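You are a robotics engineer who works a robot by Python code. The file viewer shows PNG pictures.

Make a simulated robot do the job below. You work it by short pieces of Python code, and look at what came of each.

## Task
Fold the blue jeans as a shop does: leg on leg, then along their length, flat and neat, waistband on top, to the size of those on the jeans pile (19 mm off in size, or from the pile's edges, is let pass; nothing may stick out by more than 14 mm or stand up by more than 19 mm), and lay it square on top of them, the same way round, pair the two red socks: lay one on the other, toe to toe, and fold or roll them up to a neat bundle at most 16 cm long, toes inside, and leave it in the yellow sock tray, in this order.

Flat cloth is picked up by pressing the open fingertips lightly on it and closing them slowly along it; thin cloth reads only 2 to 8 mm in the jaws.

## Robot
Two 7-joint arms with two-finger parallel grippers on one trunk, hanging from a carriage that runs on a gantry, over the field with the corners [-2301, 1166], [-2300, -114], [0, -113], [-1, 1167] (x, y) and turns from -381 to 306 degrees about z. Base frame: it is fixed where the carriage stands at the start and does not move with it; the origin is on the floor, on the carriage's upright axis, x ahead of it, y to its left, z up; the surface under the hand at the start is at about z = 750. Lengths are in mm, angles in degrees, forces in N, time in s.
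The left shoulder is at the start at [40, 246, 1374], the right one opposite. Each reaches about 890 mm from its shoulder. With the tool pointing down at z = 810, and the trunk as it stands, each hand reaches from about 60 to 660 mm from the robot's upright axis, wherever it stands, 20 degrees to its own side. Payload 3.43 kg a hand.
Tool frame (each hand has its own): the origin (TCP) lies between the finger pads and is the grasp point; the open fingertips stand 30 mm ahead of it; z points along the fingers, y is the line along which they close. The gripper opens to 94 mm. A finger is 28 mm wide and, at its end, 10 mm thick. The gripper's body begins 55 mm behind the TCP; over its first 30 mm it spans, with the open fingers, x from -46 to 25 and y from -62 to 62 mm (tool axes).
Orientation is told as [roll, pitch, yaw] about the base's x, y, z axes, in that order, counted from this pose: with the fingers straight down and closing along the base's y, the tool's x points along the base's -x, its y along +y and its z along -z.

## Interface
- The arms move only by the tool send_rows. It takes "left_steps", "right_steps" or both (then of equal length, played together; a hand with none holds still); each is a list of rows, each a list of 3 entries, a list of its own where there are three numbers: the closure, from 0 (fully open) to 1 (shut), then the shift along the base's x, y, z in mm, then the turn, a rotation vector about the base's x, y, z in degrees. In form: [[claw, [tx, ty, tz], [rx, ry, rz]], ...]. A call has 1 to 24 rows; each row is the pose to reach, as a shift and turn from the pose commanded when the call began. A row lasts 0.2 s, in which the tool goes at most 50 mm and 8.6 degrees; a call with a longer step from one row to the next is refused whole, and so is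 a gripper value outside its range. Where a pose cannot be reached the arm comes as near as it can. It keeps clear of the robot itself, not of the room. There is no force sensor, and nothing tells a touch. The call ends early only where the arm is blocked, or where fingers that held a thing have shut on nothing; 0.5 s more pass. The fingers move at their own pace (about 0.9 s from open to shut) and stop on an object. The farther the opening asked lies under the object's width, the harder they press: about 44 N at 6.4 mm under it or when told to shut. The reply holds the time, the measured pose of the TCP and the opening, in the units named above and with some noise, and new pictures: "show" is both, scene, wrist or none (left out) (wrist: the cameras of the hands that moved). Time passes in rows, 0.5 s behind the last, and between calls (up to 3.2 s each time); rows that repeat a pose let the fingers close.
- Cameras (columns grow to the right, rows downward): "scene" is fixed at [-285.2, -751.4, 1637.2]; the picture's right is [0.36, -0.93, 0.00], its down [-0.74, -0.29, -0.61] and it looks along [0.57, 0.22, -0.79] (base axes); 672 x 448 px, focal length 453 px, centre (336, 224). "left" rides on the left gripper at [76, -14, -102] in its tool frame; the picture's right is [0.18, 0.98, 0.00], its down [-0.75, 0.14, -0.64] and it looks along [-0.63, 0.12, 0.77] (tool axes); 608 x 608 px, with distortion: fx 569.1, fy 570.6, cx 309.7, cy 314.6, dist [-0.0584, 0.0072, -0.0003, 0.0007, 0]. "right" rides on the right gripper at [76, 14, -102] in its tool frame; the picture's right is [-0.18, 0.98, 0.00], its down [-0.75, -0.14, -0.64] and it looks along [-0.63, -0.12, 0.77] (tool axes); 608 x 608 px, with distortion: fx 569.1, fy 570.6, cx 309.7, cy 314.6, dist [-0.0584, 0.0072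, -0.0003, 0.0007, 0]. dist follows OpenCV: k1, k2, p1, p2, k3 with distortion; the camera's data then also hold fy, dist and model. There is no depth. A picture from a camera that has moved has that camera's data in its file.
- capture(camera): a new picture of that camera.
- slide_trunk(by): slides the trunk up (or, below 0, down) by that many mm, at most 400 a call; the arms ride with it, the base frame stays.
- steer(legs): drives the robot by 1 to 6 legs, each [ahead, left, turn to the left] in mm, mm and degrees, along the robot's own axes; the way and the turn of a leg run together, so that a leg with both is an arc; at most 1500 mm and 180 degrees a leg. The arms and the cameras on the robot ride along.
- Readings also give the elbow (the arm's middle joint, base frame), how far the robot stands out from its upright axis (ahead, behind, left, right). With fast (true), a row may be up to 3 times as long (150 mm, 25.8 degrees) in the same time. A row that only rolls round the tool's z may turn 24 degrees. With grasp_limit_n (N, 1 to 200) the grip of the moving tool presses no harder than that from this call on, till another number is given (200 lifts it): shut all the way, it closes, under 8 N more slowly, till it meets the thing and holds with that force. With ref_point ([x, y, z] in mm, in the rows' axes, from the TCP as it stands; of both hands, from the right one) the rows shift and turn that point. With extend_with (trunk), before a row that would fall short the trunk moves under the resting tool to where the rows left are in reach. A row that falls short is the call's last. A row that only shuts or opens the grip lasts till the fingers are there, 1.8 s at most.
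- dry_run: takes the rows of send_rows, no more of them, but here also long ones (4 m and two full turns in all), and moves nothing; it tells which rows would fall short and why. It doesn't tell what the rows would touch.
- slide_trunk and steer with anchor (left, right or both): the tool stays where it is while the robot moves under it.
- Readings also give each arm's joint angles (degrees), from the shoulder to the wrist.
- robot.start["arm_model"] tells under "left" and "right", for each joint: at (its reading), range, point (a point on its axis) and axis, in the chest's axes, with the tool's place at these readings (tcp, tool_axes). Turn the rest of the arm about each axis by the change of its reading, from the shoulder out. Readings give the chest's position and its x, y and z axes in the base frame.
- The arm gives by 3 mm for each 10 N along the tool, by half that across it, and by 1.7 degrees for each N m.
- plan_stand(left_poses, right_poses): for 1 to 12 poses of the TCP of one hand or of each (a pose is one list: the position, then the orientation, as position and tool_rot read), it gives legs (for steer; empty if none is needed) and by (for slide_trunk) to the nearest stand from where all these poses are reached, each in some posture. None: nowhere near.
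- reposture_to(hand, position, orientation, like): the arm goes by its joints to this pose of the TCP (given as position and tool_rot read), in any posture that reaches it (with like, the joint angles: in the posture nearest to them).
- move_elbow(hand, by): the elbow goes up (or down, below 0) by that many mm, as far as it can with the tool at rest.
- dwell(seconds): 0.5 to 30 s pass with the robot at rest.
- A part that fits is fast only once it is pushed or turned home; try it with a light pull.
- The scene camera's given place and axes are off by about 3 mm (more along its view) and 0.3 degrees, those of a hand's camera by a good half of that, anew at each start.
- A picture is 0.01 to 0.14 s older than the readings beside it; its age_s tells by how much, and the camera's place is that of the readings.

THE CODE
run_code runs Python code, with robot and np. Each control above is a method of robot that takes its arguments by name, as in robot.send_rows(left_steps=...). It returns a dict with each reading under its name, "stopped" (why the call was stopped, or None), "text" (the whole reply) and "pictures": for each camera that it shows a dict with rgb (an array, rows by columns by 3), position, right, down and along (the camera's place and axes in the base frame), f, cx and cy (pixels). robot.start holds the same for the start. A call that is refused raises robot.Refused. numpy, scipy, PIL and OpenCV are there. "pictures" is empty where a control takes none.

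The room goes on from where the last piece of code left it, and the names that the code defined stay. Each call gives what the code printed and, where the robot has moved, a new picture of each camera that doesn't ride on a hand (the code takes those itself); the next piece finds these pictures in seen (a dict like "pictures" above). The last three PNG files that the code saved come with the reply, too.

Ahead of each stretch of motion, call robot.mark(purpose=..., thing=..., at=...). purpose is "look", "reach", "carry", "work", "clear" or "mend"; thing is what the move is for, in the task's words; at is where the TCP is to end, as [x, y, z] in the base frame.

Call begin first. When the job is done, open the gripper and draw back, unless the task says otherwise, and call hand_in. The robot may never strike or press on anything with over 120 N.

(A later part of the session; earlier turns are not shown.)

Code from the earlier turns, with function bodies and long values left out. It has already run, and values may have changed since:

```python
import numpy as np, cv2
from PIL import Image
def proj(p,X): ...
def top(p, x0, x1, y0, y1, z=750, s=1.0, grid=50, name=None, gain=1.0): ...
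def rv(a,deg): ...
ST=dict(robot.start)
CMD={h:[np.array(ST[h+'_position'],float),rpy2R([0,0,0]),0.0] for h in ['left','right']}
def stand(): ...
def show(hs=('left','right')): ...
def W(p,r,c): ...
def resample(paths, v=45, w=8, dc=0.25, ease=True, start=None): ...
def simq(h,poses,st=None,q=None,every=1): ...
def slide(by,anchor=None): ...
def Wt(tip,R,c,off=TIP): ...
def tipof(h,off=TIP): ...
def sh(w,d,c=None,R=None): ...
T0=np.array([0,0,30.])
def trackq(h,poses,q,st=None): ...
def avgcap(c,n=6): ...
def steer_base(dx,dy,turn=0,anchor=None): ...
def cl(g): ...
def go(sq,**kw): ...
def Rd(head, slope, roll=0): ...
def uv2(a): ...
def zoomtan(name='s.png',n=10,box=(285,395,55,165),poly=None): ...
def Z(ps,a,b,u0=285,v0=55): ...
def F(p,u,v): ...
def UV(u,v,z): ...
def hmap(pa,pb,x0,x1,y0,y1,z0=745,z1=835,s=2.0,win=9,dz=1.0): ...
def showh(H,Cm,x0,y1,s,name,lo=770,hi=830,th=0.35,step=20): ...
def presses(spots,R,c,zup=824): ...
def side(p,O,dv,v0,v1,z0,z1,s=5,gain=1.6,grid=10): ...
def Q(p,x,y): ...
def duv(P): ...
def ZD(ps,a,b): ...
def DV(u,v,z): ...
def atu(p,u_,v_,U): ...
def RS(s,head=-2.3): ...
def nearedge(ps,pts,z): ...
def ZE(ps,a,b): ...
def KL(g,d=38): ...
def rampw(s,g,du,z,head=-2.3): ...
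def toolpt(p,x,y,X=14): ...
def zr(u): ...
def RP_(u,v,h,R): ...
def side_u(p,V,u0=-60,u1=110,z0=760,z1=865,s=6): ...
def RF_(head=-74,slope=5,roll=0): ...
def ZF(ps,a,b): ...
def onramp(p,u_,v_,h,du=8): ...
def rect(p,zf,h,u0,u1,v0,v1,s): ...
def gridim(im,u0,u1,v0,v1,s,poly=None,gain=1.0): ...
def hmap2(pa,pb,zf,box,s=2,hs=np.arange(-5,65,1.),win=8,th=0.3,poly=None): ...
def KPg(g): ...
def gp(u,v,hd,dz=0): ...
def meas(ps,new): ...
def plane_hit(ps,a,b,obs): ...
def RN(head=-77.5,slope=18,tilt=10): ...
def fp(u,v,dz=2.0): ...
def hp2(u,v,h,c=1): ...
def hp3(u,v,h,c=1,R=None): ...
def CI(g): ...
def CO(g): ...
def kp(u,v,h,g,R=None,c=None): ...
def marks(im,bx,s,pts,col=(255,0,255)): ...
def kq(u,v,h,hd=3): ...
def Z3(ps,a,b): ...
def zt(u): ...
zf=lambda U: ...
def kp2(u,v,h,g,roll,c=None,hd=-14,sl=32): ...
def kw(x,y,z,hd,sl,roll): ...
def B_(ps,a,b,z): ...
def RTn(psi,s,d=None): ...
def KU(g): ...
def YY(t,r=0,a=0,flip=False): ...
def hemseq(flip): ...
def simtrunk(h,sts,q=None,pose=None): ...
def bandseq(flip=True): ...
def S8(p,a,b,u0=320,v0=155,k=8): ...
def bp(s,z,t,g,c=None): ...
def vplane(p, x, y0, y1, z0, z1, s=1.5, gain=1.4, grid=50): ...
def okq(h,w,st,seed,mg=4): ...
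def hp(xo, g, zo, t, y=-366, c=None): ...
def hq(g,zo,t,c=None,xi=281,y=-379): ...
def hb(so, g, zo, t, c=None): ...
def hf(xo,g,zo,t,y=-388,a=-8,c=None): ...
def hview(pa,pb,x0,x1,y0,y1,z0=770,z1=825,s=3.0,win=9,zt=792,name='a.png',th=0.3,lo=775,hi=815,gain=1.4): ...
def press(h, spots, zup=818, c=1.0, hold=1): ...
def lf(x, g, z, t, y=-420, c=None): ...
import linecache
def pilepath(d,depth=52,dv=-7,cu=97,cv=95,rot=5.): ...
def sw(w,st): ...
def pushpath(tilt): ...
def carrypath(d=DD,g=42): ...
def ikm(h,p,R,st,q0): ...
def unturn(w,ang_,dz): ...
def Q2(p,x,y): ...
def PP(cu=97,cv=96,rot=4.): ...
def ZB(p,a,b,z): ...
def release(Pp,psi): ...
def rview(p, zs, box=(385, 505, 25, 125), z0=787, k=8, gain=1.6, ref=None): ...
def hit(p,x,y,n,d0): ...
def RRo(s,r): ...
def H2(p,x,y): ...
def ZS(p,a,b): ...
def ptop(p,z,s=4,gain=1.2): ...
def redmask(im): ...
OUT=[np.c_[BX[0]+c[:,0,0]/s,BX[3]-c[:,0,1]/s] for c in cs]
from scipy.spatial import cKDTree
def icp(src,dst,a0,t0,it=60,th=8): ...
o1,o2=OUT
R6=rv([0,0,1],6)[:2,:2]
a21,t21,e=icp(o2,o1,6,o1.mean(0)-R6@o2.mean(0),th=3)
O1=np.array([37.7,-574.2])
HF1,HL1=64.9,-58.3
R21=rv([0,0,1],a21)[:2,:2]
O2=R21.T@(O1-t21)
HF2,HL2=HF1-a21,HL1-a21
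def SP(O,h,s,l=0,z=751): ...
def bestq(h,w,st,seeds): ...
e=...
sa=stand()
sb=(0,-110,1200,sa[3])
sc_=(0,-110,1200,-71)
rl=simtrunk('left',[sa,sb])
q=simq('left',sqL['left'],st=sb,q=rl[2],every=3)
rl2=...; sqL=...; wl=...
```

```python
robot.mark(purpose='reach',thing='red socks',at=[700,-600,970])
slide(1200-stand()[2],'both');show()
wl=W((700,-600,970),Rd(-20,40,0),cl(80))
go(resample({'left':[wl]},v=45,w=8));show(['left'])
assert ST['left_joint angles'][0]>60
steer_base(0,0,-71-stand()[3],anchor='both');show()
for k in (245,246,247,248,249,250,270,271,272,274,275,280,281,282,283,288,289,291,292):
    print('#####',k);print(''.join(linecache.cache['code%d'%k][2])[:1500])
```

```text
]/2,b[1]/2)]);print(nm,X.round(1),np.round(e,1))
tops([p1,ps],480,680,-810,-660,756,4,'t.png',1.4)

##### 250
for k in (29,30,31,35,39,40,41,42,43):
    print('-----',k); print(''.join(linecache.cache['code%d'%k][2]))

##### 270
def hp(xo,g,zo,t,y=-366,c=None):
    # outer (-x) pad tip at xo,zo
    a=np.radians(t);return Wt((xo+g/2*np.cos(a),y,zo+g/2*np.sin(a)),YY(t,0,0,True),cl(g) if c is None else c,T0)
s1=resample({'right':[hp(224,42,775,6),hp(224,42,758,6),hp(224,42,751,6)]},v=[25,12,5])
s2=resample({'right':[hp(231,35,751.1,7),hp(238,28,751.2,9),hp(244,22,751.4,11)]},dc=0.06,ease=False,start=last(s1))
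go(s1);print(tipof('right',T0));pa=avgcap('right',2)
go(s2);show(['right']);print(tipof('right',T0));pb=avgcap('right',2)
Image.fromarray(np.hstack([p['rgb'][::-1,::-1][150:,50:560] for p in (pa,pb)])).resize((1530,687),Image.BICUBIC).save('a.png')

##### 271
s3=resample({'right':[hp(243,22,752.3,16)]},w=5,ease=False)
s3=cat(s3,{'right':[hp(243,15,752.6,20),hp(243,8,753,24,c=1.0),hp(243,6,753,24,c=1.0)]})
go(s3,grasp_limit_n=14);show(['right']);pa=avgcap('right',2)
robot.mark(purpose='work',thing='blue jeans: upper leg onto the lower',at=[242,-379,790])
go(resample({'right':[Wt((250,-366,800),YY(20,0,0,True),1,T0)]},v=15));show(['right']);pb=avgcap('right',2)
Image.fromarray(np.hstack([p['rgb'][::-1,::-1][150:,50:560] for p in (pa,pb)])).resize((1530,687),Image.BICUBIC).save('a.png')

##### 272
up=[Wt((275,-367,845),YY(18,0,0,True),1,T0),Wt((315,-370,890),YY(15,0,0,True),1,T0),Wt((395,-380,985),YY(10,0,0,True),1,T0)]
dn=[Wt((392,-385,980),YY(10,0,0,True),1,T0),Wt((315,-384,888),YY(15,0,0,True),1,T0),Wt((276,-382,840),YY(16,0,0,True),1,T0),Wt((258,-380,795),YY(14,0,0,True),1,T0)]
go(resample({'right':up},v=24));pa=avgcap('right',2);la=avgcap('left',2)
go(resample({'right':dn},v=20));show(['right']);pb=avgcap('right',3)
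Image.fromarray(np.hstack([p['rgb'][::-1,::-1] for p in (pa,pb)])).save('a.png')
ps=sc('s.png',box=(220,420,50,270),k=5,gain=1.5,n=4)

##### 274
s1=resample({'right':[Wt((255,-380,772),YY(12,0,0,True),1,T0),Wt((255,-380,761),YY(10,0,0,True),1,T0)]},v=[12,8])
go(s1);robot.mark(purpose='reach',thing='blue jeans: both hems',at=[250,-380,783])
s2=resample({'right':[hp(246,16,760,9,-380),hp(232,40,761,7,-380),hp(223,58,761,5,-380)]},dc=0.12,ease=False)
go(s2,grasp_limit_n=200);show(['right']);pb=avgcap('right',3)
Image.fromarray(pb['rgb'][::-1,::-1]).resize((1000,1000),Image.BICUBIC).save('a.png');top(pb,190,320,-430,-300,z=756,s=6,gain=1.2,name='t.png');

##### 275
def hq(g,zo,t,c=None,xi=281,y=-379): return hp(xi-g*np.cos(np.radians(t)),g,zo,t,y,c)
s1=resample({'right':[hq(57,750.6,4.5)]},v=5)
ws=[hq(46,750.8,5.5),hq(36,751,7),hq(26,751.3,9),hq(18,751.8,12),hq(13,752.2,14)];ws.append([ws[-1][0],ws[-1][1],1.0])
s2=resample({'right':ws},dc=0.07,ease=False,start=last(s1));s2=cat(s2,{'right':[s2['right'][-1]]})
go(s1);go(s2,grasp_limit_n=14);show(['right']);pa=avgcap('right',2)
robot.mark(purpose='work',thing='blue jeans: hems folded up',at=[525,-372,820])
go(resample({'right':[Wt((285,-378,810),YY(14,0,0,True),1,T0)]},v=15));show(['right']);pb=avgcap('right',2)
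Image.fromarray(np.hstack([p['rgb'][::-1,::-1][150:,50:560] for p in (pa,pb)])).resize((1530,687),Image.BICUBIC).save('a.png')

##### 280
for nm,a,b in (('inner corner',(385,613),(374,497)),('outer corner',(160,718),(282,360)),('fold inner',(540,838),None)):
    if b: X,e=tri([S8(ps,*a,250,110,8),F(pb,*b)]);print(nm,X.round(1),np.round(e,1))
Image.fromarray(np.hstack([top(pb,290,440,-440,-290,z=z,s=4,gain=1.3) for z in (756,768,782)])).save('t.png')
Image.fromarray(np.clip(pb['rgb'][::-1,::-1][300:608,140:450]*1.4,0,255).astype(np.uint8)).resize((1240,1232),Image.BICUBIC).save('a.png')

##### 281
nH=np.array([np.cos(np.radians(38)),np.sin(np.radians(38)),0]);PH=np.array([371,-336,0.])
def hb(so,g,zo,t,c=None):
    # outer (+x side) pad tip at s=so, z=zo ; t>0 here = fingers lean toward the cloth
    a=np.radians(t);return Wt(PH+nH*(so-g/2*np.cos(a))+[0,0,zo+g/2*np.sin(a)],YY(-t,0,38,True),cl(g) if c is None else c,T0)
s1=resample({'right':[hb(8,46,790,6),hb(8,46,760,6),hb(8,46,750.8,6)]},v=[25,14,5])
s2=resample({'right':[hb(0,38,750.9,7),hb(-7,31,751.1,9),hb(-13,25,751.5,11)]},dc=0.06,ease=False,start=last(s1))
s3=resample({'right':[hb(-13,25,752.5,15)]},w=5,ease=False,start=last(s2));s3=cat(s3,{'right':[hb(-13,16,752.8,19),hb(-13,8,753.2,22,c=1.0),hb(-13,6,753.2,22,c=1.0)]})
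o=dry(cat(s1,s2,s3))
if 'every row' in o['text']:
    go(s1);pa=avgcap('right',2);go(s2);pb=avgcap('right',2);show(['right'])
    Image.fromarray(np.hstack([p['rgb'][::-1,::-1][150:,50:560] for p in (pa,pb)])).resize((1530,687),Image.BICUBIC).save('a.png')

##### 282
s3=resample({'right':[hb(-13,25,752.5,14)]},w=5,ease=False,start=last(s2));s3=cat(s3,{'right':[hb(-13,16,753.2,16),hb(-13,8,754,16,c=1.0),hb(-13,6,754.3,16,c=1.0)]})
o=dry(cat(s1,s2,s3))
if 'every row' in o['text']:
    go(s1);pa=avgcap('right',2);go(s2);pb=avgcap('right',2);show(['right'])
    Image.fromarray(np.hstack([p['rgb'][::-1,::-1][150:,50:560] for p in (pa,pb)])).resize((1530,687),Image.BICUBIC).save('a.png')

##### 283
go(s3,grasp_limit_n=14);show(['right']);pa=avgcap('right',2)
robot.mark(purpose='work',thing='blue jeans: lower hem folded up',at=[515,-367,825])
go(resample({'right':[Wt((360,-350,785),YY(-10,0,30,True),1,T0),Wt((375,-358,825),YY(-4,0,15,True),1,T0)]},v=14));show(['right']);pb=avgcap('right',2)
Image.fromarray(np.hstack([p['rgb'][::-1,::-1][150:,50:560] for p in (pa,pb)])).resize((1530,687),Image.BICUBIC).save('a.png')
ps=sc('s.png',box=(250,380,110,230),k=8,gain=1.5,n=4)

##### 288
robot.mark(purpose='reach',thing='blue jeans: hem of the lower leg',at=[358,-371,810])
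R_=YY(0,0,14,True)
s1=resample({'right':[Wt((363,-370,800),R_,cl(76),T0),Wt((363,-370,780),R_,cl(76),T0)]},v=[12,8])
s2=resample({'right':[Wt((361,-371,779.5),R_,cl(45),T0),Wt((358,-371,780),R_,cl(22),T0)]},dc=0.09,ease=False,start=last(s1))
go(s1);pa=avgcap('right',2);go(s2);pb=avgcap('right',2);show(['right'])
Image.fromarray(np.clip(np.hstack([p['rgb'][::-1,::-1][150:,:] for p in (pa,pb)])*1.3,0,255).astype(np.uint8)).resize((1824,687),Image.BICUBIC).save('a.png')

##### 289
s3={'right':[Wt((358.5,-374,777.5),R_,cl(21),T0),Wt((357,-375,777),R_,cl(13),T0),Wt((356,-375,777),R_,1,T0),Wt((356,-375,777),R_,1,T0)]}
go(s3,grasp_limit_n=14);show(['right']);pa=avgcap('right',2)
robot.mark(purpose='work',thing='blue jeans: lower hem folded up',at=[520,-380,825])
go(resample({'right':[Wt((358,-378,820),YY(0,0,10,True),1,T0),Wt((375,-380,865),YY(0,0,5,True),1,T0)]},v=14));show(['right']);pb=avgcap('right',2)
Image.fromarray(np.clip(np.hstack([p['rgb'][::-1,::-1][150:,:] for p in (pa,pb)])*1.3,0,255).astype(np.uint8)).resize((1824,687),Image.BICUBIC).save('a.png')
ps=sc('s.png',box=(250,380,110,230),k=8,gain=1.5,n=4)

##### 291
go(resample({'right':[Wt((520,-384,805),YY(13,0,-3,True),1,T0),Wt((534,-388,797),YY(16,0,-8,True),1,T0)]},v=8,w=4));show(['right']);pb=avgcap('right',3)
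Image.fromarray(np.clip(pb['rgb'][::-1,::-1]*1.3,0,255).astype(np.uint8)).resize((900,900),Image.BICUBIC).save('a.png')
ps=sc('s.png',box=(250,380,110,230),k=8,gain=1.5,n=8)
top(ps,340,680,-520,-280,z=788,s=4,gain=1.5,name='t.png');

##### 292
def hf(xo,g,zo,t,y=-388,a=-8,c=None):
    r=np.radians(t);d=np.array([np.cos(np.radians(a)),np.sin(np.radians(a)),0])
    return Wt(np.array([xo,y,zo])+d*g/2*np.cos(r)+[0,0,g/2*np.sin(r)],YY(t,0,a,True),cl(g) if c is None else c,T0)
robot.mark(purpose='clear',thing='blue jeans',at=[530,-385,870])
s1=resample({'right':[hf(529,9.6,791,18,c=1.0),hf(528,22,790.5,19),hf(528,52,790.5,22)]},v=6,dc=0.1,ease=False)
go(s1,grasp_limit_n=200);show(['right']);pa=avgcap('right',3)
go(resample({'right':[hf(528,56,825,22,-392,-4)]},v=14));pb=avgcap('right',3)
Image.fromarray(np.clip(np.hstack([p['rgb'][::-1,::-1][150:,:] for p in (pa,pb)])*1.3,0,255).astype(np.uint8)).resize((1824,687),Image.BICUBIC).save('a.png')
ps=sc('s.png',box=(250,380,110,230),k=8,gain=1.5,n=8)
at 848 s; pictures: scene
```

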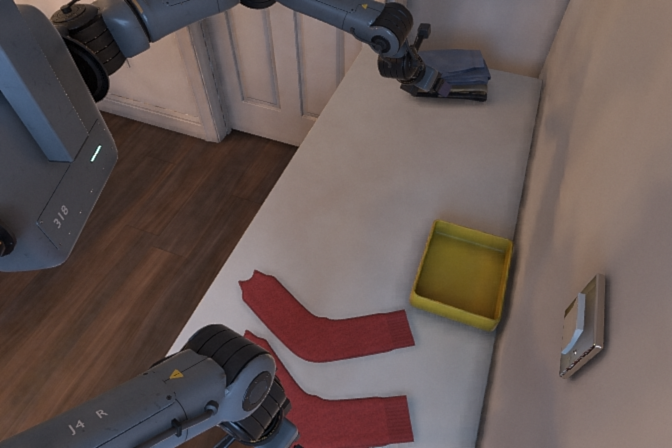

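```python
show()
def EP(O,h,so,g,zo,t,l=0,c=None,flip=True,r=0):
    a=np.radians(t);return Wt(SP(O,h,so-g/2*np.cos(a),l,zo+g/2*np.sin(a)),YY(-t,r,h,flip),cl(g) if c is None else c,T0)
hl=EP(O2,HF2,222,56,782,3.5);hr=EP(O2,HL2,212,54,782,3.5)
sL=resample({'left':[W((300,-500,910),YY(0,0,66,True),cl(65)),sh(hl,[40,-5,50]),hl]},v=[48,45,25],w=8)
sR=resample({'right':[sh(hr,[-20,25,55]),hr]},v=[22,14],w=4)
n=len(sL['left']);sR['right']=[CMD['right']]*(n-len(sR['right']))+sR['right'];print(n)
sq={**sL,**sR}
robot.mark(purpose='reach',thing='red sock (toe and cuff)',at=hl[0].round().tolist())
go(sq);show()
la=avgcap('left',4);ra=avgcap('right',4)
Image.fromarray(np.hstack([p['rgb'] for p in (la,ra)])).resize((1824,912),Image.BICUBIC).save('a.png')
def stop(p,O,h,s0,s1,l0,l1,z,k=6,gain=1.2,grid=10):
    # image right = along h, down = lateral l
    S,L=np.meshgrid(s0+np.arange(int((s1-s0)*k))/k,l0+np.arange(int((l1-l0)*k))/k)
    X=np.concatenate([O+S[...,None]*uv2(h)[:2]+L[...,None]*uv2(h-90)[:2],np.full(S.shape+(1,),z)],-1);uv=proj(p,X).astype(np.float32)
    im=np.clip(cv2.remap(p['rgb'],uv[...,0],uv[...,1],cv2.INTER_CUBIC)*float(gain),0,255).astype(np.uint8);o=im.copy()
    ss=range(int(np.ceil(s0/grid)*grid),int(s1),grid);ls=range(int(np.ceil(l0/grid)*grid),int(l1),grid)
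    for s in ss: cv2.line(o,(int((s-s0)*k),0),(int((s-s0)*k),im.shape[0]),(255,255,0),1)
    for l in ls: cv2.line(o,(0,int((l-l0)*k)),(im.shape[1],int((l-l0)*k)),(255,255,0),1)
    im=cv2.addWeighted(im,.8,o,.2,0)
    for s in ss: cv2.putText(im,str(s),(int((s-s0)*k)+2,12),0,.45,(0,160,0),1)
    for l in ls: cv2.putText(im,str(l),(2,int((l-l0)*k)-2),0,.45,(0,160,0),1)
    return im
Image.fromarray(np.hstack([stop(la,O2,HF2,130,260,-70,70,754),stop(ra,O2,HL2,120,250,-70,70,754)])).save('t.png')
```

```text
t 848.1 stopped None stand [-1.0000e-01 -1.0990e+02  1.1992e+03 -7.2200e+01]
  left [689.9, -614.0, 969.9] [-0.2, 49.8, 158.6] gap 80.6 err [0. 0. 0.] q [99.1, 42.3, -114.7, 66.9, -62.3, -34.9, -16.9] el [526.0, -265.0, 1229.0]
  right [-174.4, -600.1, 914.4] [-0.1, -0.3, -15.3] gap 93.9 err [0. 0. 0.] q [127.5, 51.1, -143.4, 120.1, -59.4, 8.7, 93.8] el [-402.0, -487.0, 1318.0]
19
dry 19 every row is in reach
t 852.3 stopped None stand [ 1.0000e-01 -1.1010e+02  1.1993e+03 -7.2200e+01]
  left [-17.9, -445.5, 813.9] [3.2, -0.2, 149.2] gap 55.5 err [-0.  -0.2  0.2] q [90.6, -12.1, -112.5, 96.6, -65.7, -4.6, 59.4] el [252.0, -413.0, 1191.0]
  right [-36.4, -781.5, 813.5] [3.4, 0.0, 25.6] gap 54.6 err [ 0.8 -0.  -0.1] q [90.7, 13.5, -128.0, 46.9, -64.2, 27.1, 30.5] el [-172.0, -560.0, 1184.0]
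at 852 s; pictures: scene, a.png, t.png
```

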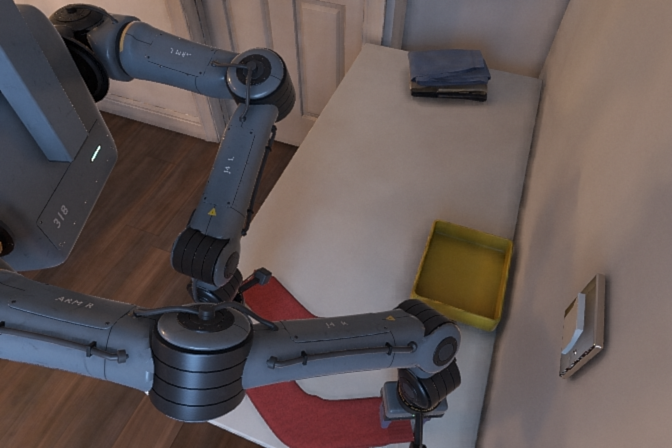

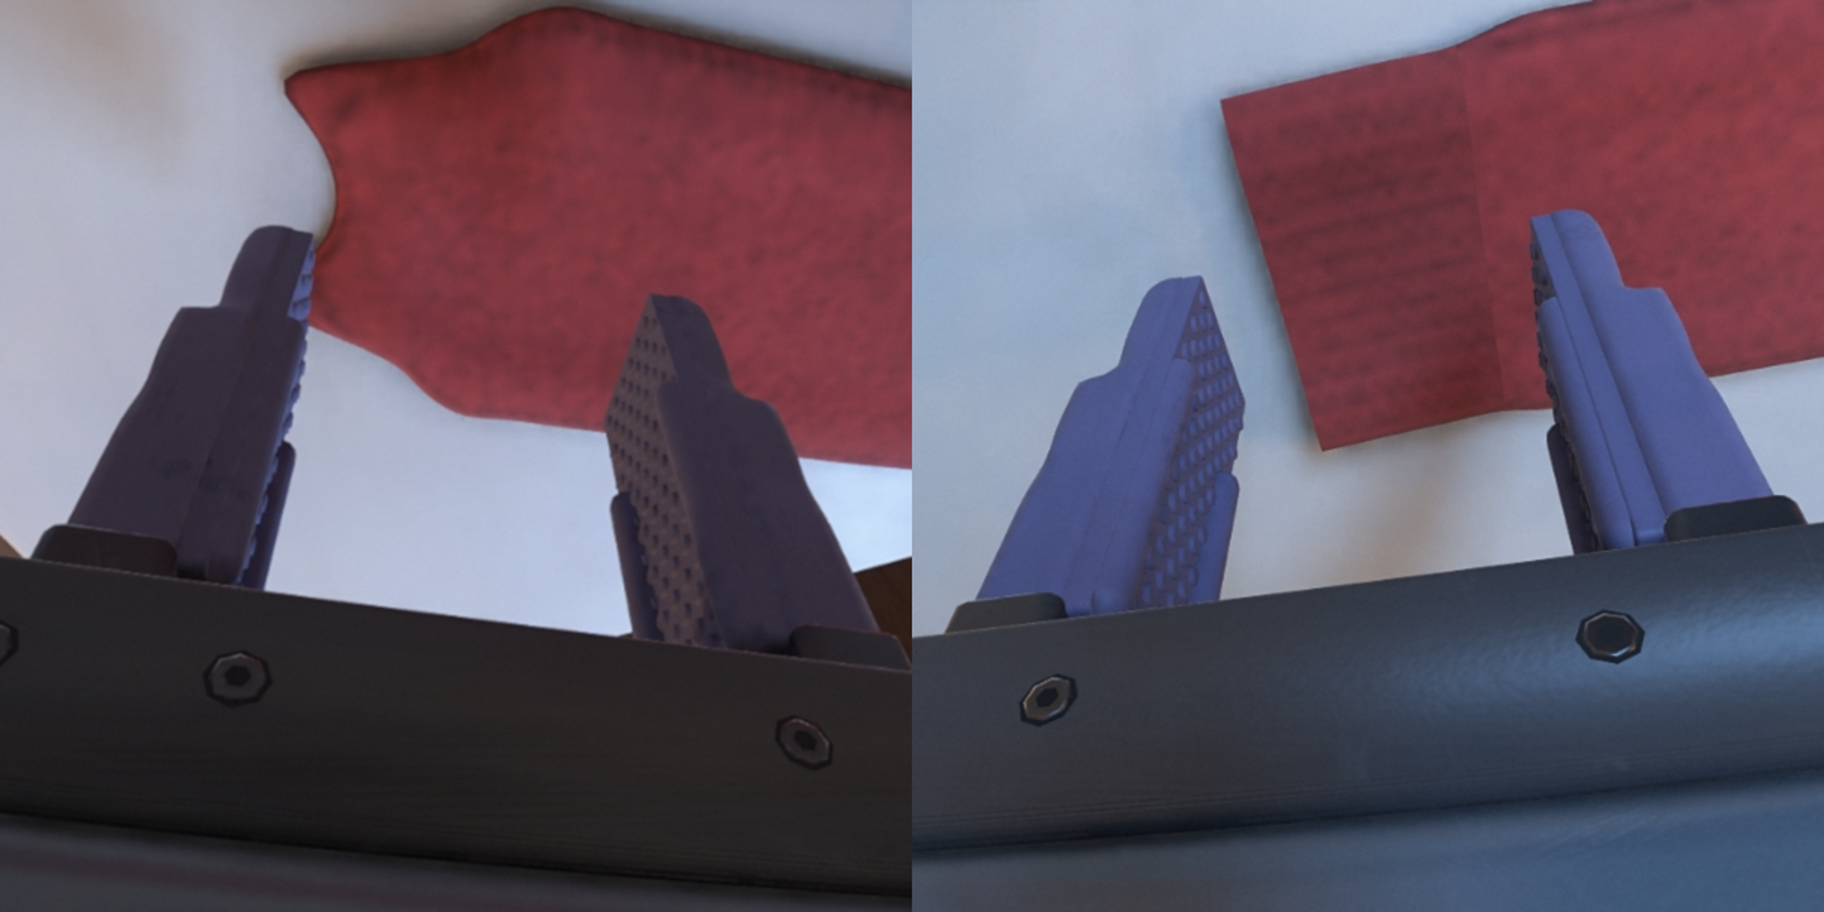

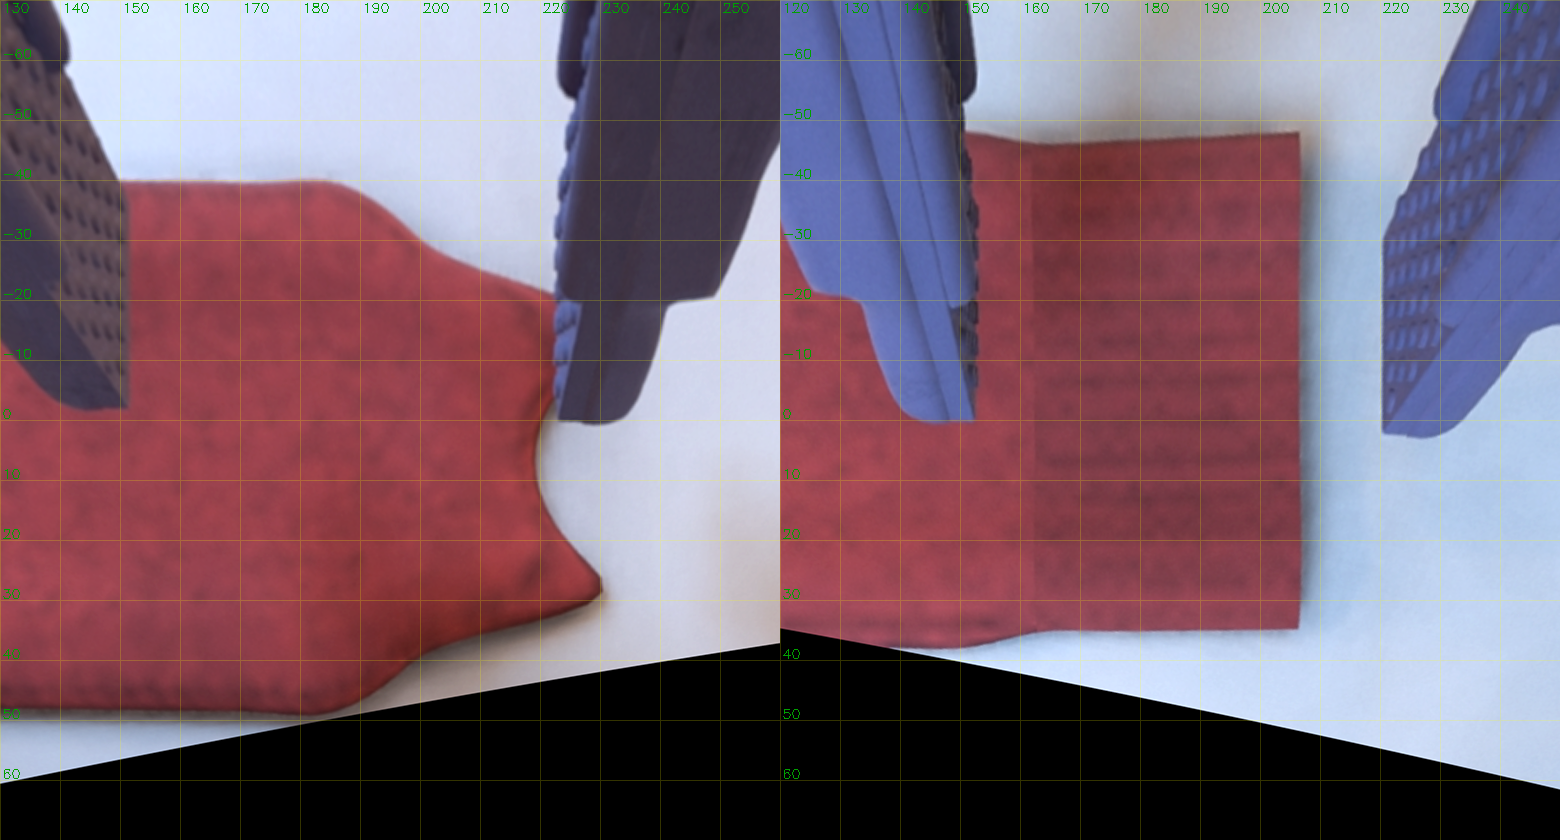

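```python
LT,LC=6,-5;SIT,SIC=176,165
def PT(g,zo,t,O=None,h=None,si=None,l=None,c=None,dz=0):   # toe pinch, inner pad fixed
    return EP(O2 if O is None else O,HF2 if h is None else h,(SIT if si is None else si)+g*np.cos(np.radians(t)),g,zo+dz,t,LT if l is None else l,c)
def PC(g,zo,t,O=None,h=None,si=None,l=None,c=None,dz=0):
    return EP(O2 if O is None else O,HL2 if h is None else h,(SIC if si is None else si)+g*np.cos(np.radians(t)),g,zo+dz,t,LC if l is None else l,c)
sq=resample({'left':[PT(52,760,3.5),PT(52,750.7,3.5)],'right':[PC(48,760,3.8),PC(48,750.7,3.8)]},v=[12,5])
go(sq);show();print(tipof('left',T0),tipof('right',T0))
lb=avgcap('left',4);rb=avgcap('right',4)
Image.fromarray(np.hstack([p['rgb'] for p in (lb,rb)])).resize((1824,912),Image.BICUBIC).save('a.png')
Image.fromarray(np.hstack([stop(lb,O2,HF2,130,260,-70,70,754),stop(rb,O2,HL2,120,250,-70,70,754)])).save('t.png')
```

```text
dry 5 every row is in reach
t 853.7 stopped None stand [   0.  -110.  1199.4  -72.2]
  left [-8.6, -441.5, 782.3] [3.5, 0.2, 149.2] gap 52.4 err [0.1 0.1 0.1] q [87.5, -11.5, -115.8, 95.7, -63.3, -8.0, 57.9] el [255.0, -412.0, 1172.0]
  right [-30.8, -783.5, 782.7] [3.9, 0.0, 25.6] gap 48.4 err [ 0.1 -0.6  0.5] q [86.1, 9.1, -130.6, 38.3, -62.4, 30.3, 29.1] el [-148.0, -553.0, 1156.0]
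[  -9.44800196 -443.1266683   752.35613848] [ -31.68165313 -781.65984796  752.76947163]
at 854 s; pictures: scene, a.png, t.png
```

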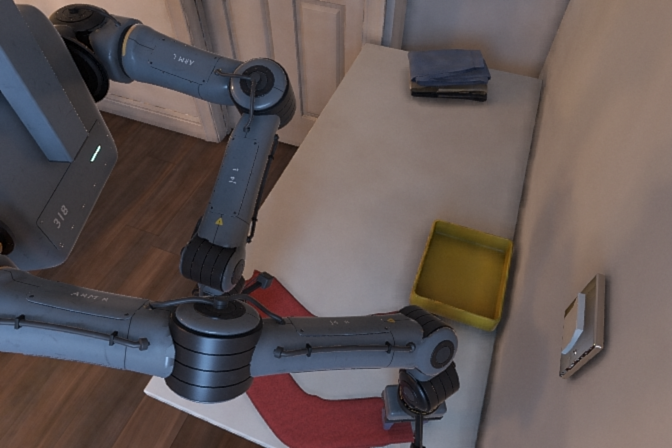

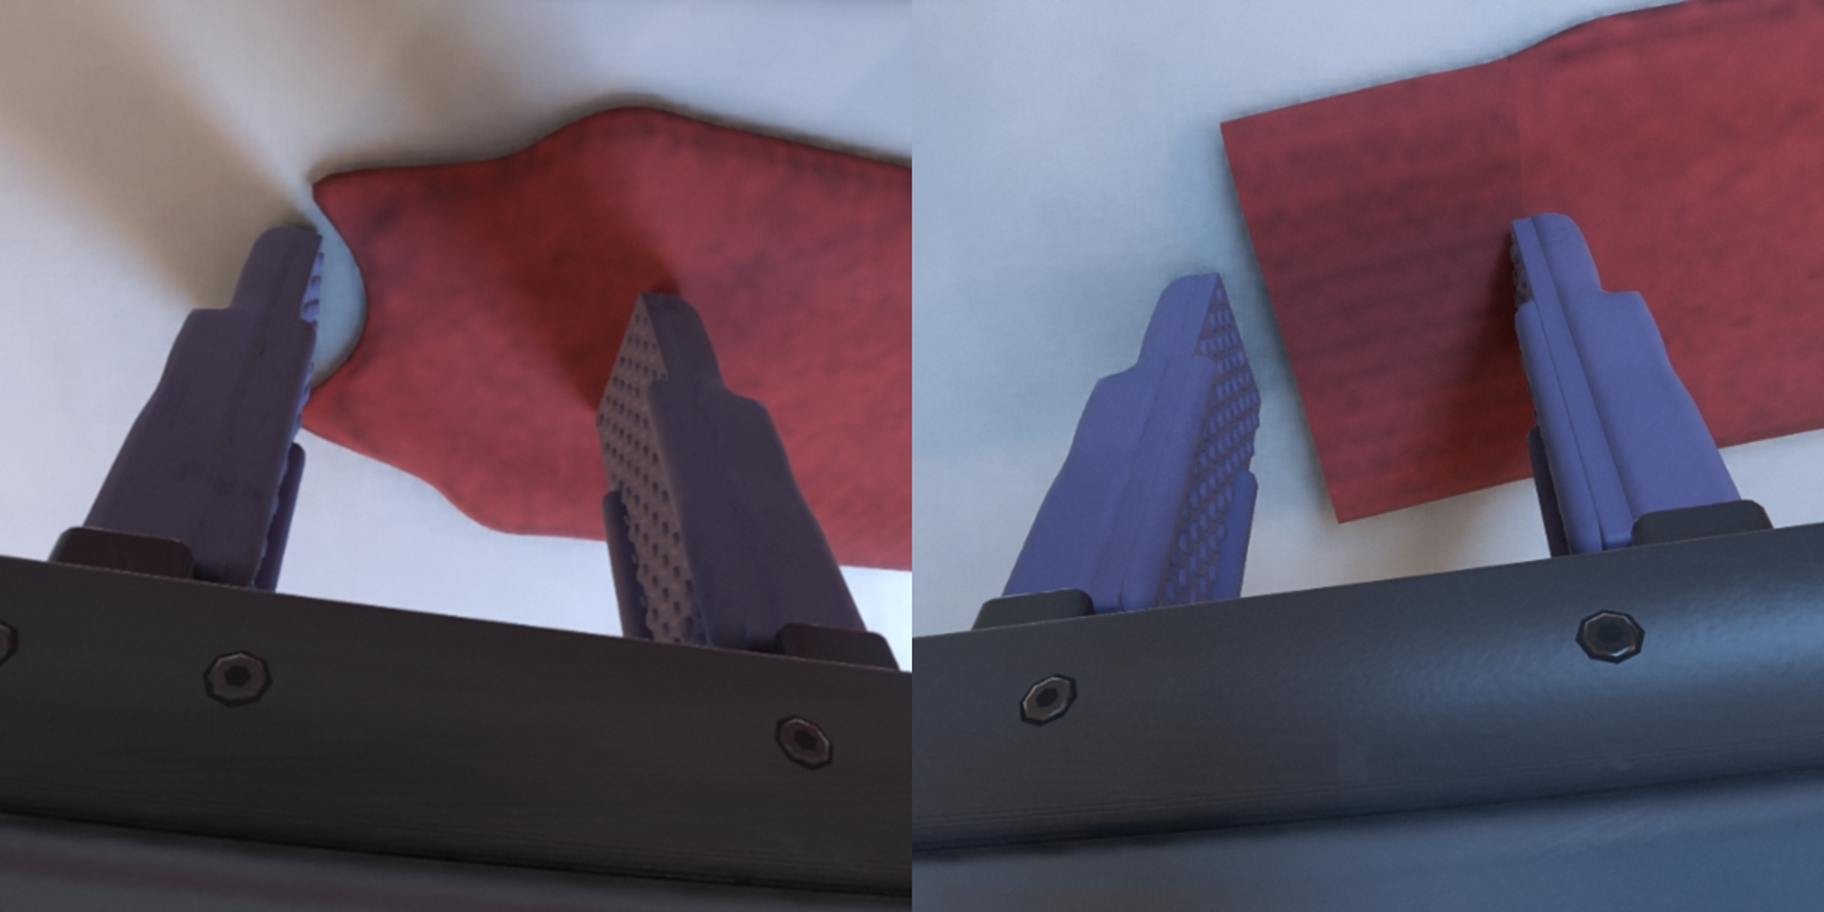

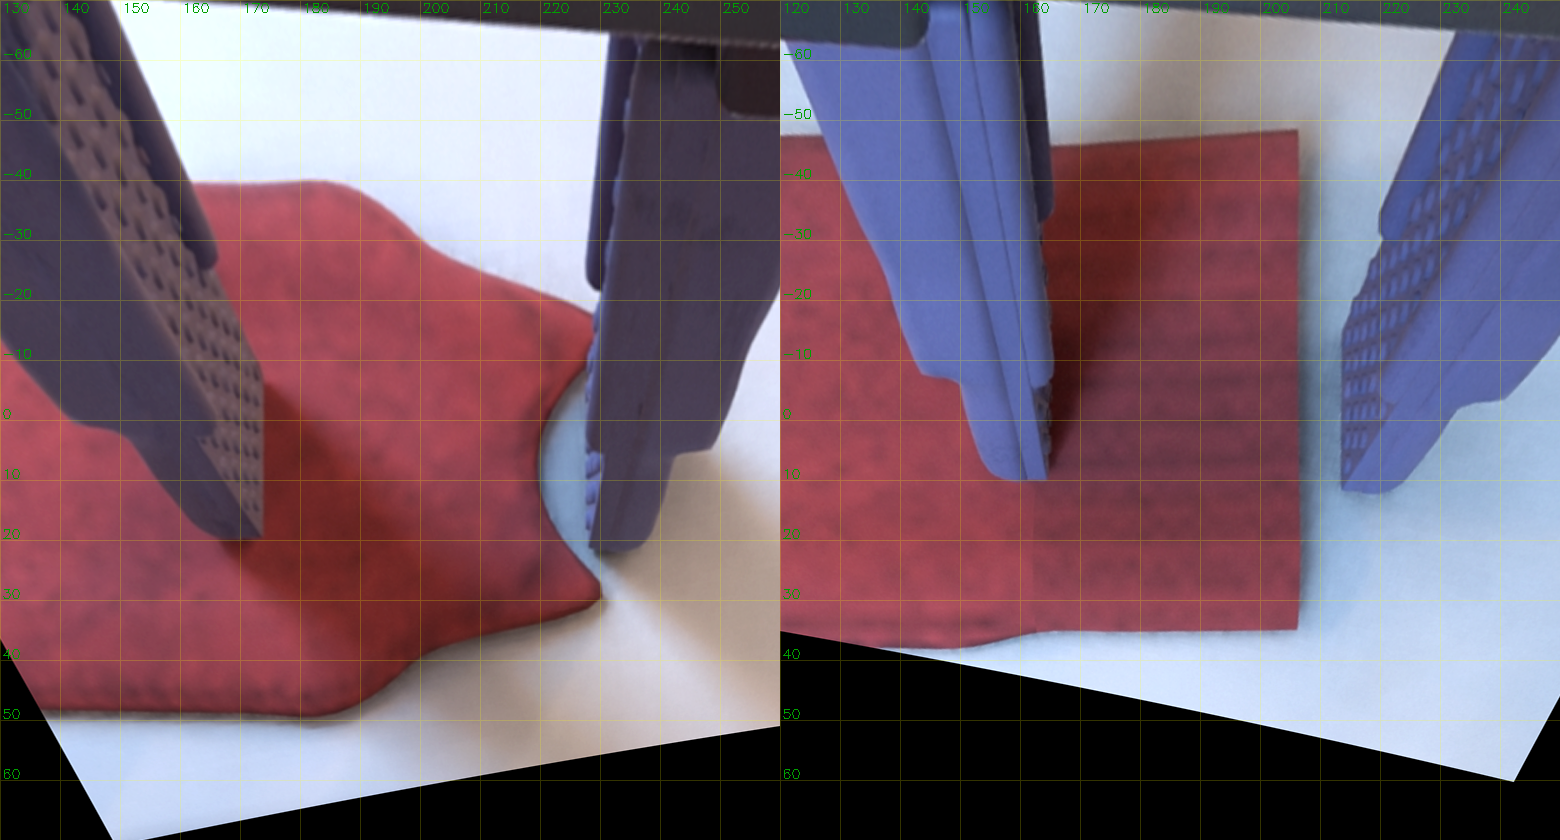

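```python
def closing(P,gs,dh=2.2,z0=750.3,**k):
    ws=[]
    for g in gs:
        t=min(9,np.degrees(np.arcsin(min(1,dh/g))));ws.append(P(g,z0+max(0,(20-g))*0.05,t,**k))
    return ws
wl=closing(PT,[52,45,38,31,24,17,11,6]);wr_=closing(PC,[48,42,36,30,23,17,11,6])
wl[-1][2]=1.;wr_[-1][2]=1.
sq={'left':wl+[wl[-1]],'right':wr_+[wr_[-1]]}
go(sq,grasp_limit_n=14);show();print(tipof('left',T0),tipof('right',T0))
lc=avgcap('left',2);rc=avgcap('right',2)
Image.fromarray(np.hstack([p['rgb'] for p in (lc,rc)])).resize((1824,912),Image.BICUBIC).save('a.png')
Image.fromarray(np.hstack([stop(lc,O2,HF2,110,240,-70,70,754),stop(rc,O2,HL2,100,230,-70,70,754)])).save('t.png')
```

```text
dry 9 every row is in reach
t 857.1 stopped None stand [ 2.0000e-01 -1.1030e+02  1.1993e+03 -7.2200e+01]
  left [-18.8, -459.9, 782.2] [8.8, 0.0, 149.2] gap 12.7 err [ 0.2 -1.   1.1] q [87.2, -11.1, -115.9, 95.2, -60.0, -12.3, 56.4] el [258.0, -412.0, 1170.0]
  right [-38.9, -767.1, 782.4] [9.1, -0.1, 26.0] gap 5.3 err [ 0.  -0.6  1.3] q [85.5, 6.9, -133.7, 35.4, -66.4, 36.0, 26.3] el [-137.0, -549.0, 1151.0]
[ -21.15005918 -463.84226094  752.55314856] [ -40.93348959 -762.81278997  752.77763091]
at 857 s; pictures: scene, a.png, t.png
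```

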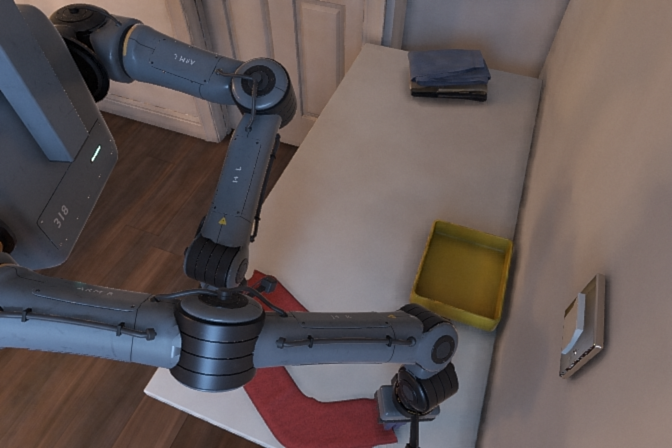

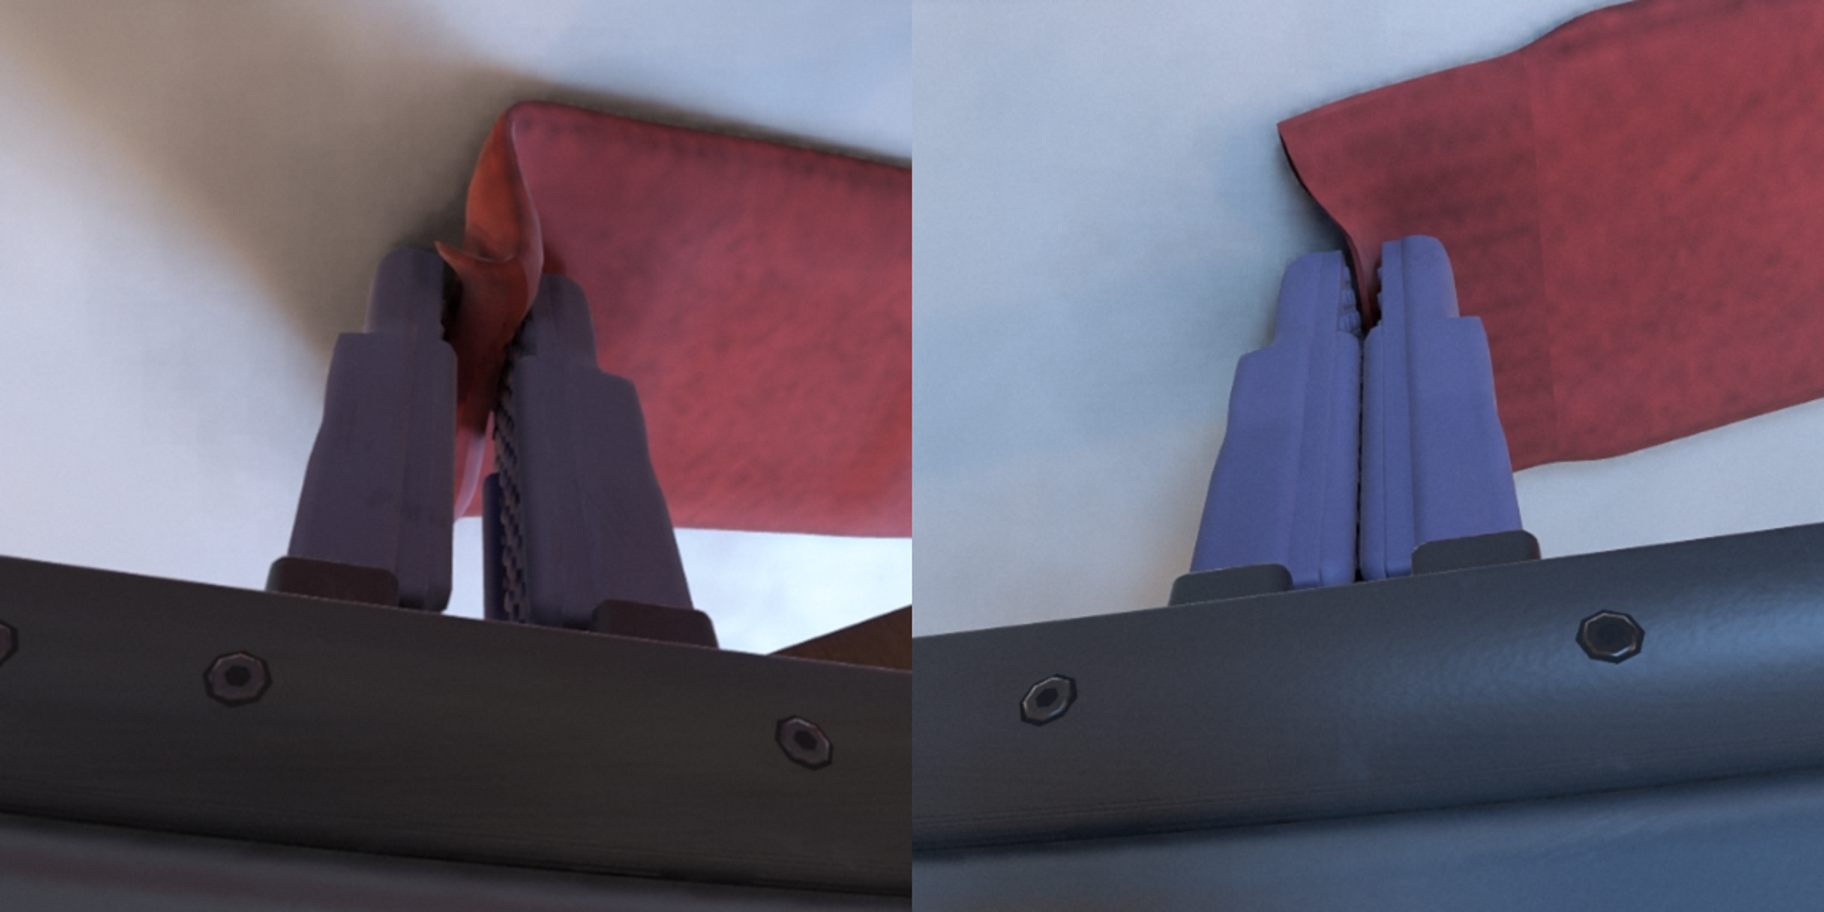

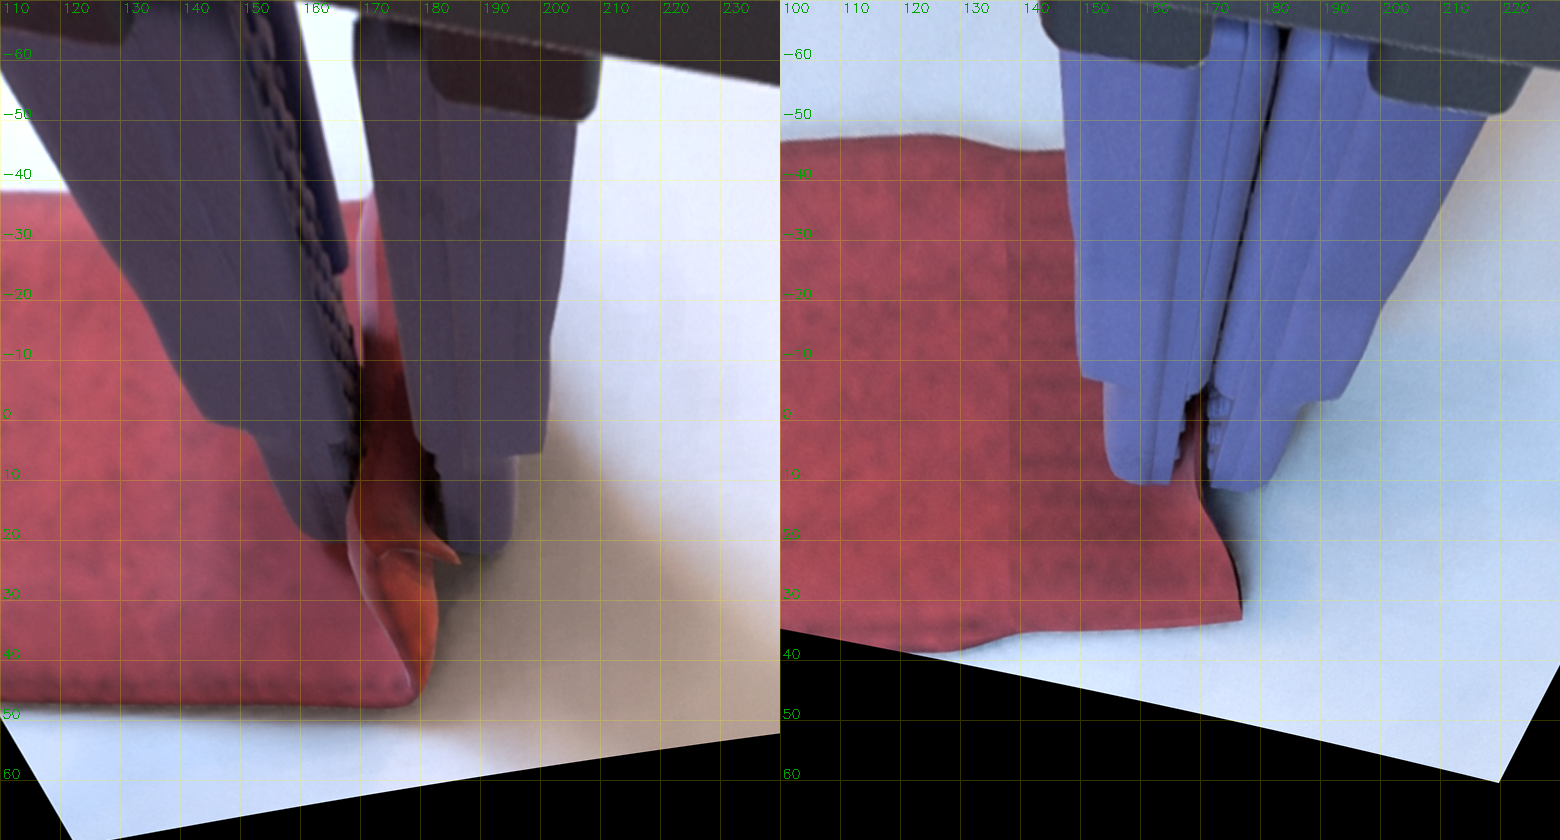

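```python
pb0=avgcap('scene',6)
robot.mark(purpose='carry',thing='red sock (onto the other)',at=[110,-410,790])
gl,gr_=ST['left_finger_gap'],ST['right_finger_gap']
def TT(O,h,s,l,z,t,c=1.,r=0): return Wt(SP(O,h,s,l,z),YY(-t,r,h,True),c,T0)
sq=resample({'left':[TT(O2,HF2,180,LT,800,14)],'right':[TT(O2,HL2,178,LC,800,14)]},v=14)
go(sq);show()
ld=avgcap('left',2);rd=avgcap('right',2);pb1=avgcap('scene',6)
Image.fromarray(np.hstack([p['rgb'] for p in (ld,rd)])).resize((1824,912),Image.BICUBIC).save('a.png')
Image.fromarray(np.vstack([np.clip(p['rgb'][260:448,140:480]*1.3,0,255).astype(np.uint8) for p in (pb0,pb1)])).resize((1190,1316),Image.BICUBIC).save('s.png')
```

```text
dry 5 right hand would fall short: row 4, 5 (row 4: joint 3 at its end (1 is at the shoulder); short by 11.0 mm and 1.0 degrees; another posture of the arm reaches the last pose; with extend_with the robot looks for a place from which the rows are in reach)
Traceback (most recent call last):
  File "code342", line 6, in <module>
    go(sq);show()
    ~~^^^^
  File "code33", line 4, in go
    if 'every row' not in o['text']: raise SystemExit('not in reach')
                                     ^^^^^^^^^^^^^^^^^^^^^^^^^^^^^^^^
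SystemExit: not in reach
at 857 s; pictures: scene
```

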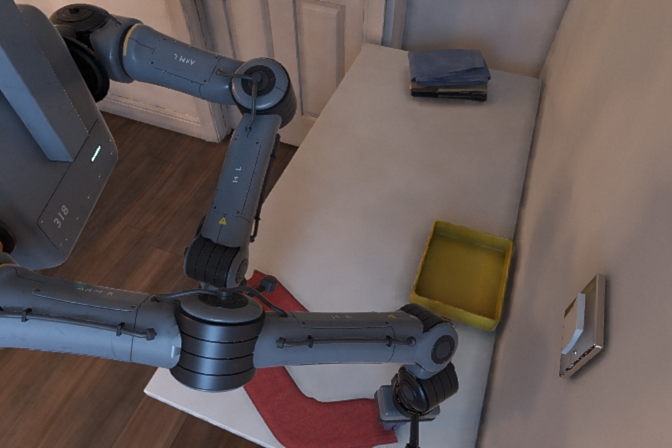

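```python
im=top(pb0,-200,250,-860,-320,z=754,s=2.4,gain=1.3)
for o,col in ((o1,(0,255,255)),(o2,(0,255,0))): cv2.polylines(im,[np.c_[(o[:,0]+200)*2.4,(-320-o[:,1])*2.4].round().astype(np.int32)],True,col,1)
Image.fromarray(im).save('t.png')
a=np.hstack([lc['rgb'][40:420,200:460],rc['rgb'][40:420,200:460]]);Image.fromarray(np.clip(255*(a/255.)**0.7,0,255).astype(np.uint8)).resize((1820,1330),Image.BICUBIC).save('a.png')
for t in (4,0,-5):
  for z in (755,820,900):
    print(t,z,[ (round(float(e),1),round(m)) for q,e,m in [ikm('right',*w[:2],stand(),ST['right_joint angles']) for w in (TT(O2,HL2,180,LC,z,t),TT(O1,HL1,190,LC,z,t))]],[ (round(float(e),1),round(m)) for q,e,m in [ikm('left',*w[:2],stand(),ST['left_joint angles']) for w in (TT(O2,HF2,180,LT,z,9),TT(O1,HF1,190,LT,z,9))]])
```

```text
4 755 [(0.0, 20), (10.4, 0)] [(0.0, 14), (0.0, 24)]
4 820 [(0.0, 18), (0.2, 0)] [(0.0, 13), (0.0, 17)]
4 900 [(0.0, 15), (0.1, 4)] [(0.0, 14), (0.0, 11)]
0 755 [(0.0, 23), (0.1, 7)] [(0.0, 14), (0.0, 24)]
0 820 [(0.0, 21), (0.0, 15)] [(0.0, 13), (0.0, 17)]
0 900 [(0.0, 18), (0.0, 17)] [(0.0, 14), (0.0, 11)]
-5 755 [(0.0, 25), (0.0, 19)] [(0.0, 14), (0.0, 24)]
-5 820 [(0.0, 24), (0.0, 22)] [(0.0, 13), (0.0, 17)]
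-5 900 [(0.0, 21), (0.0, 21)] [(0.0, 14), (0.0, 11)]
at 857 s; pictures: t.png, a.png
```

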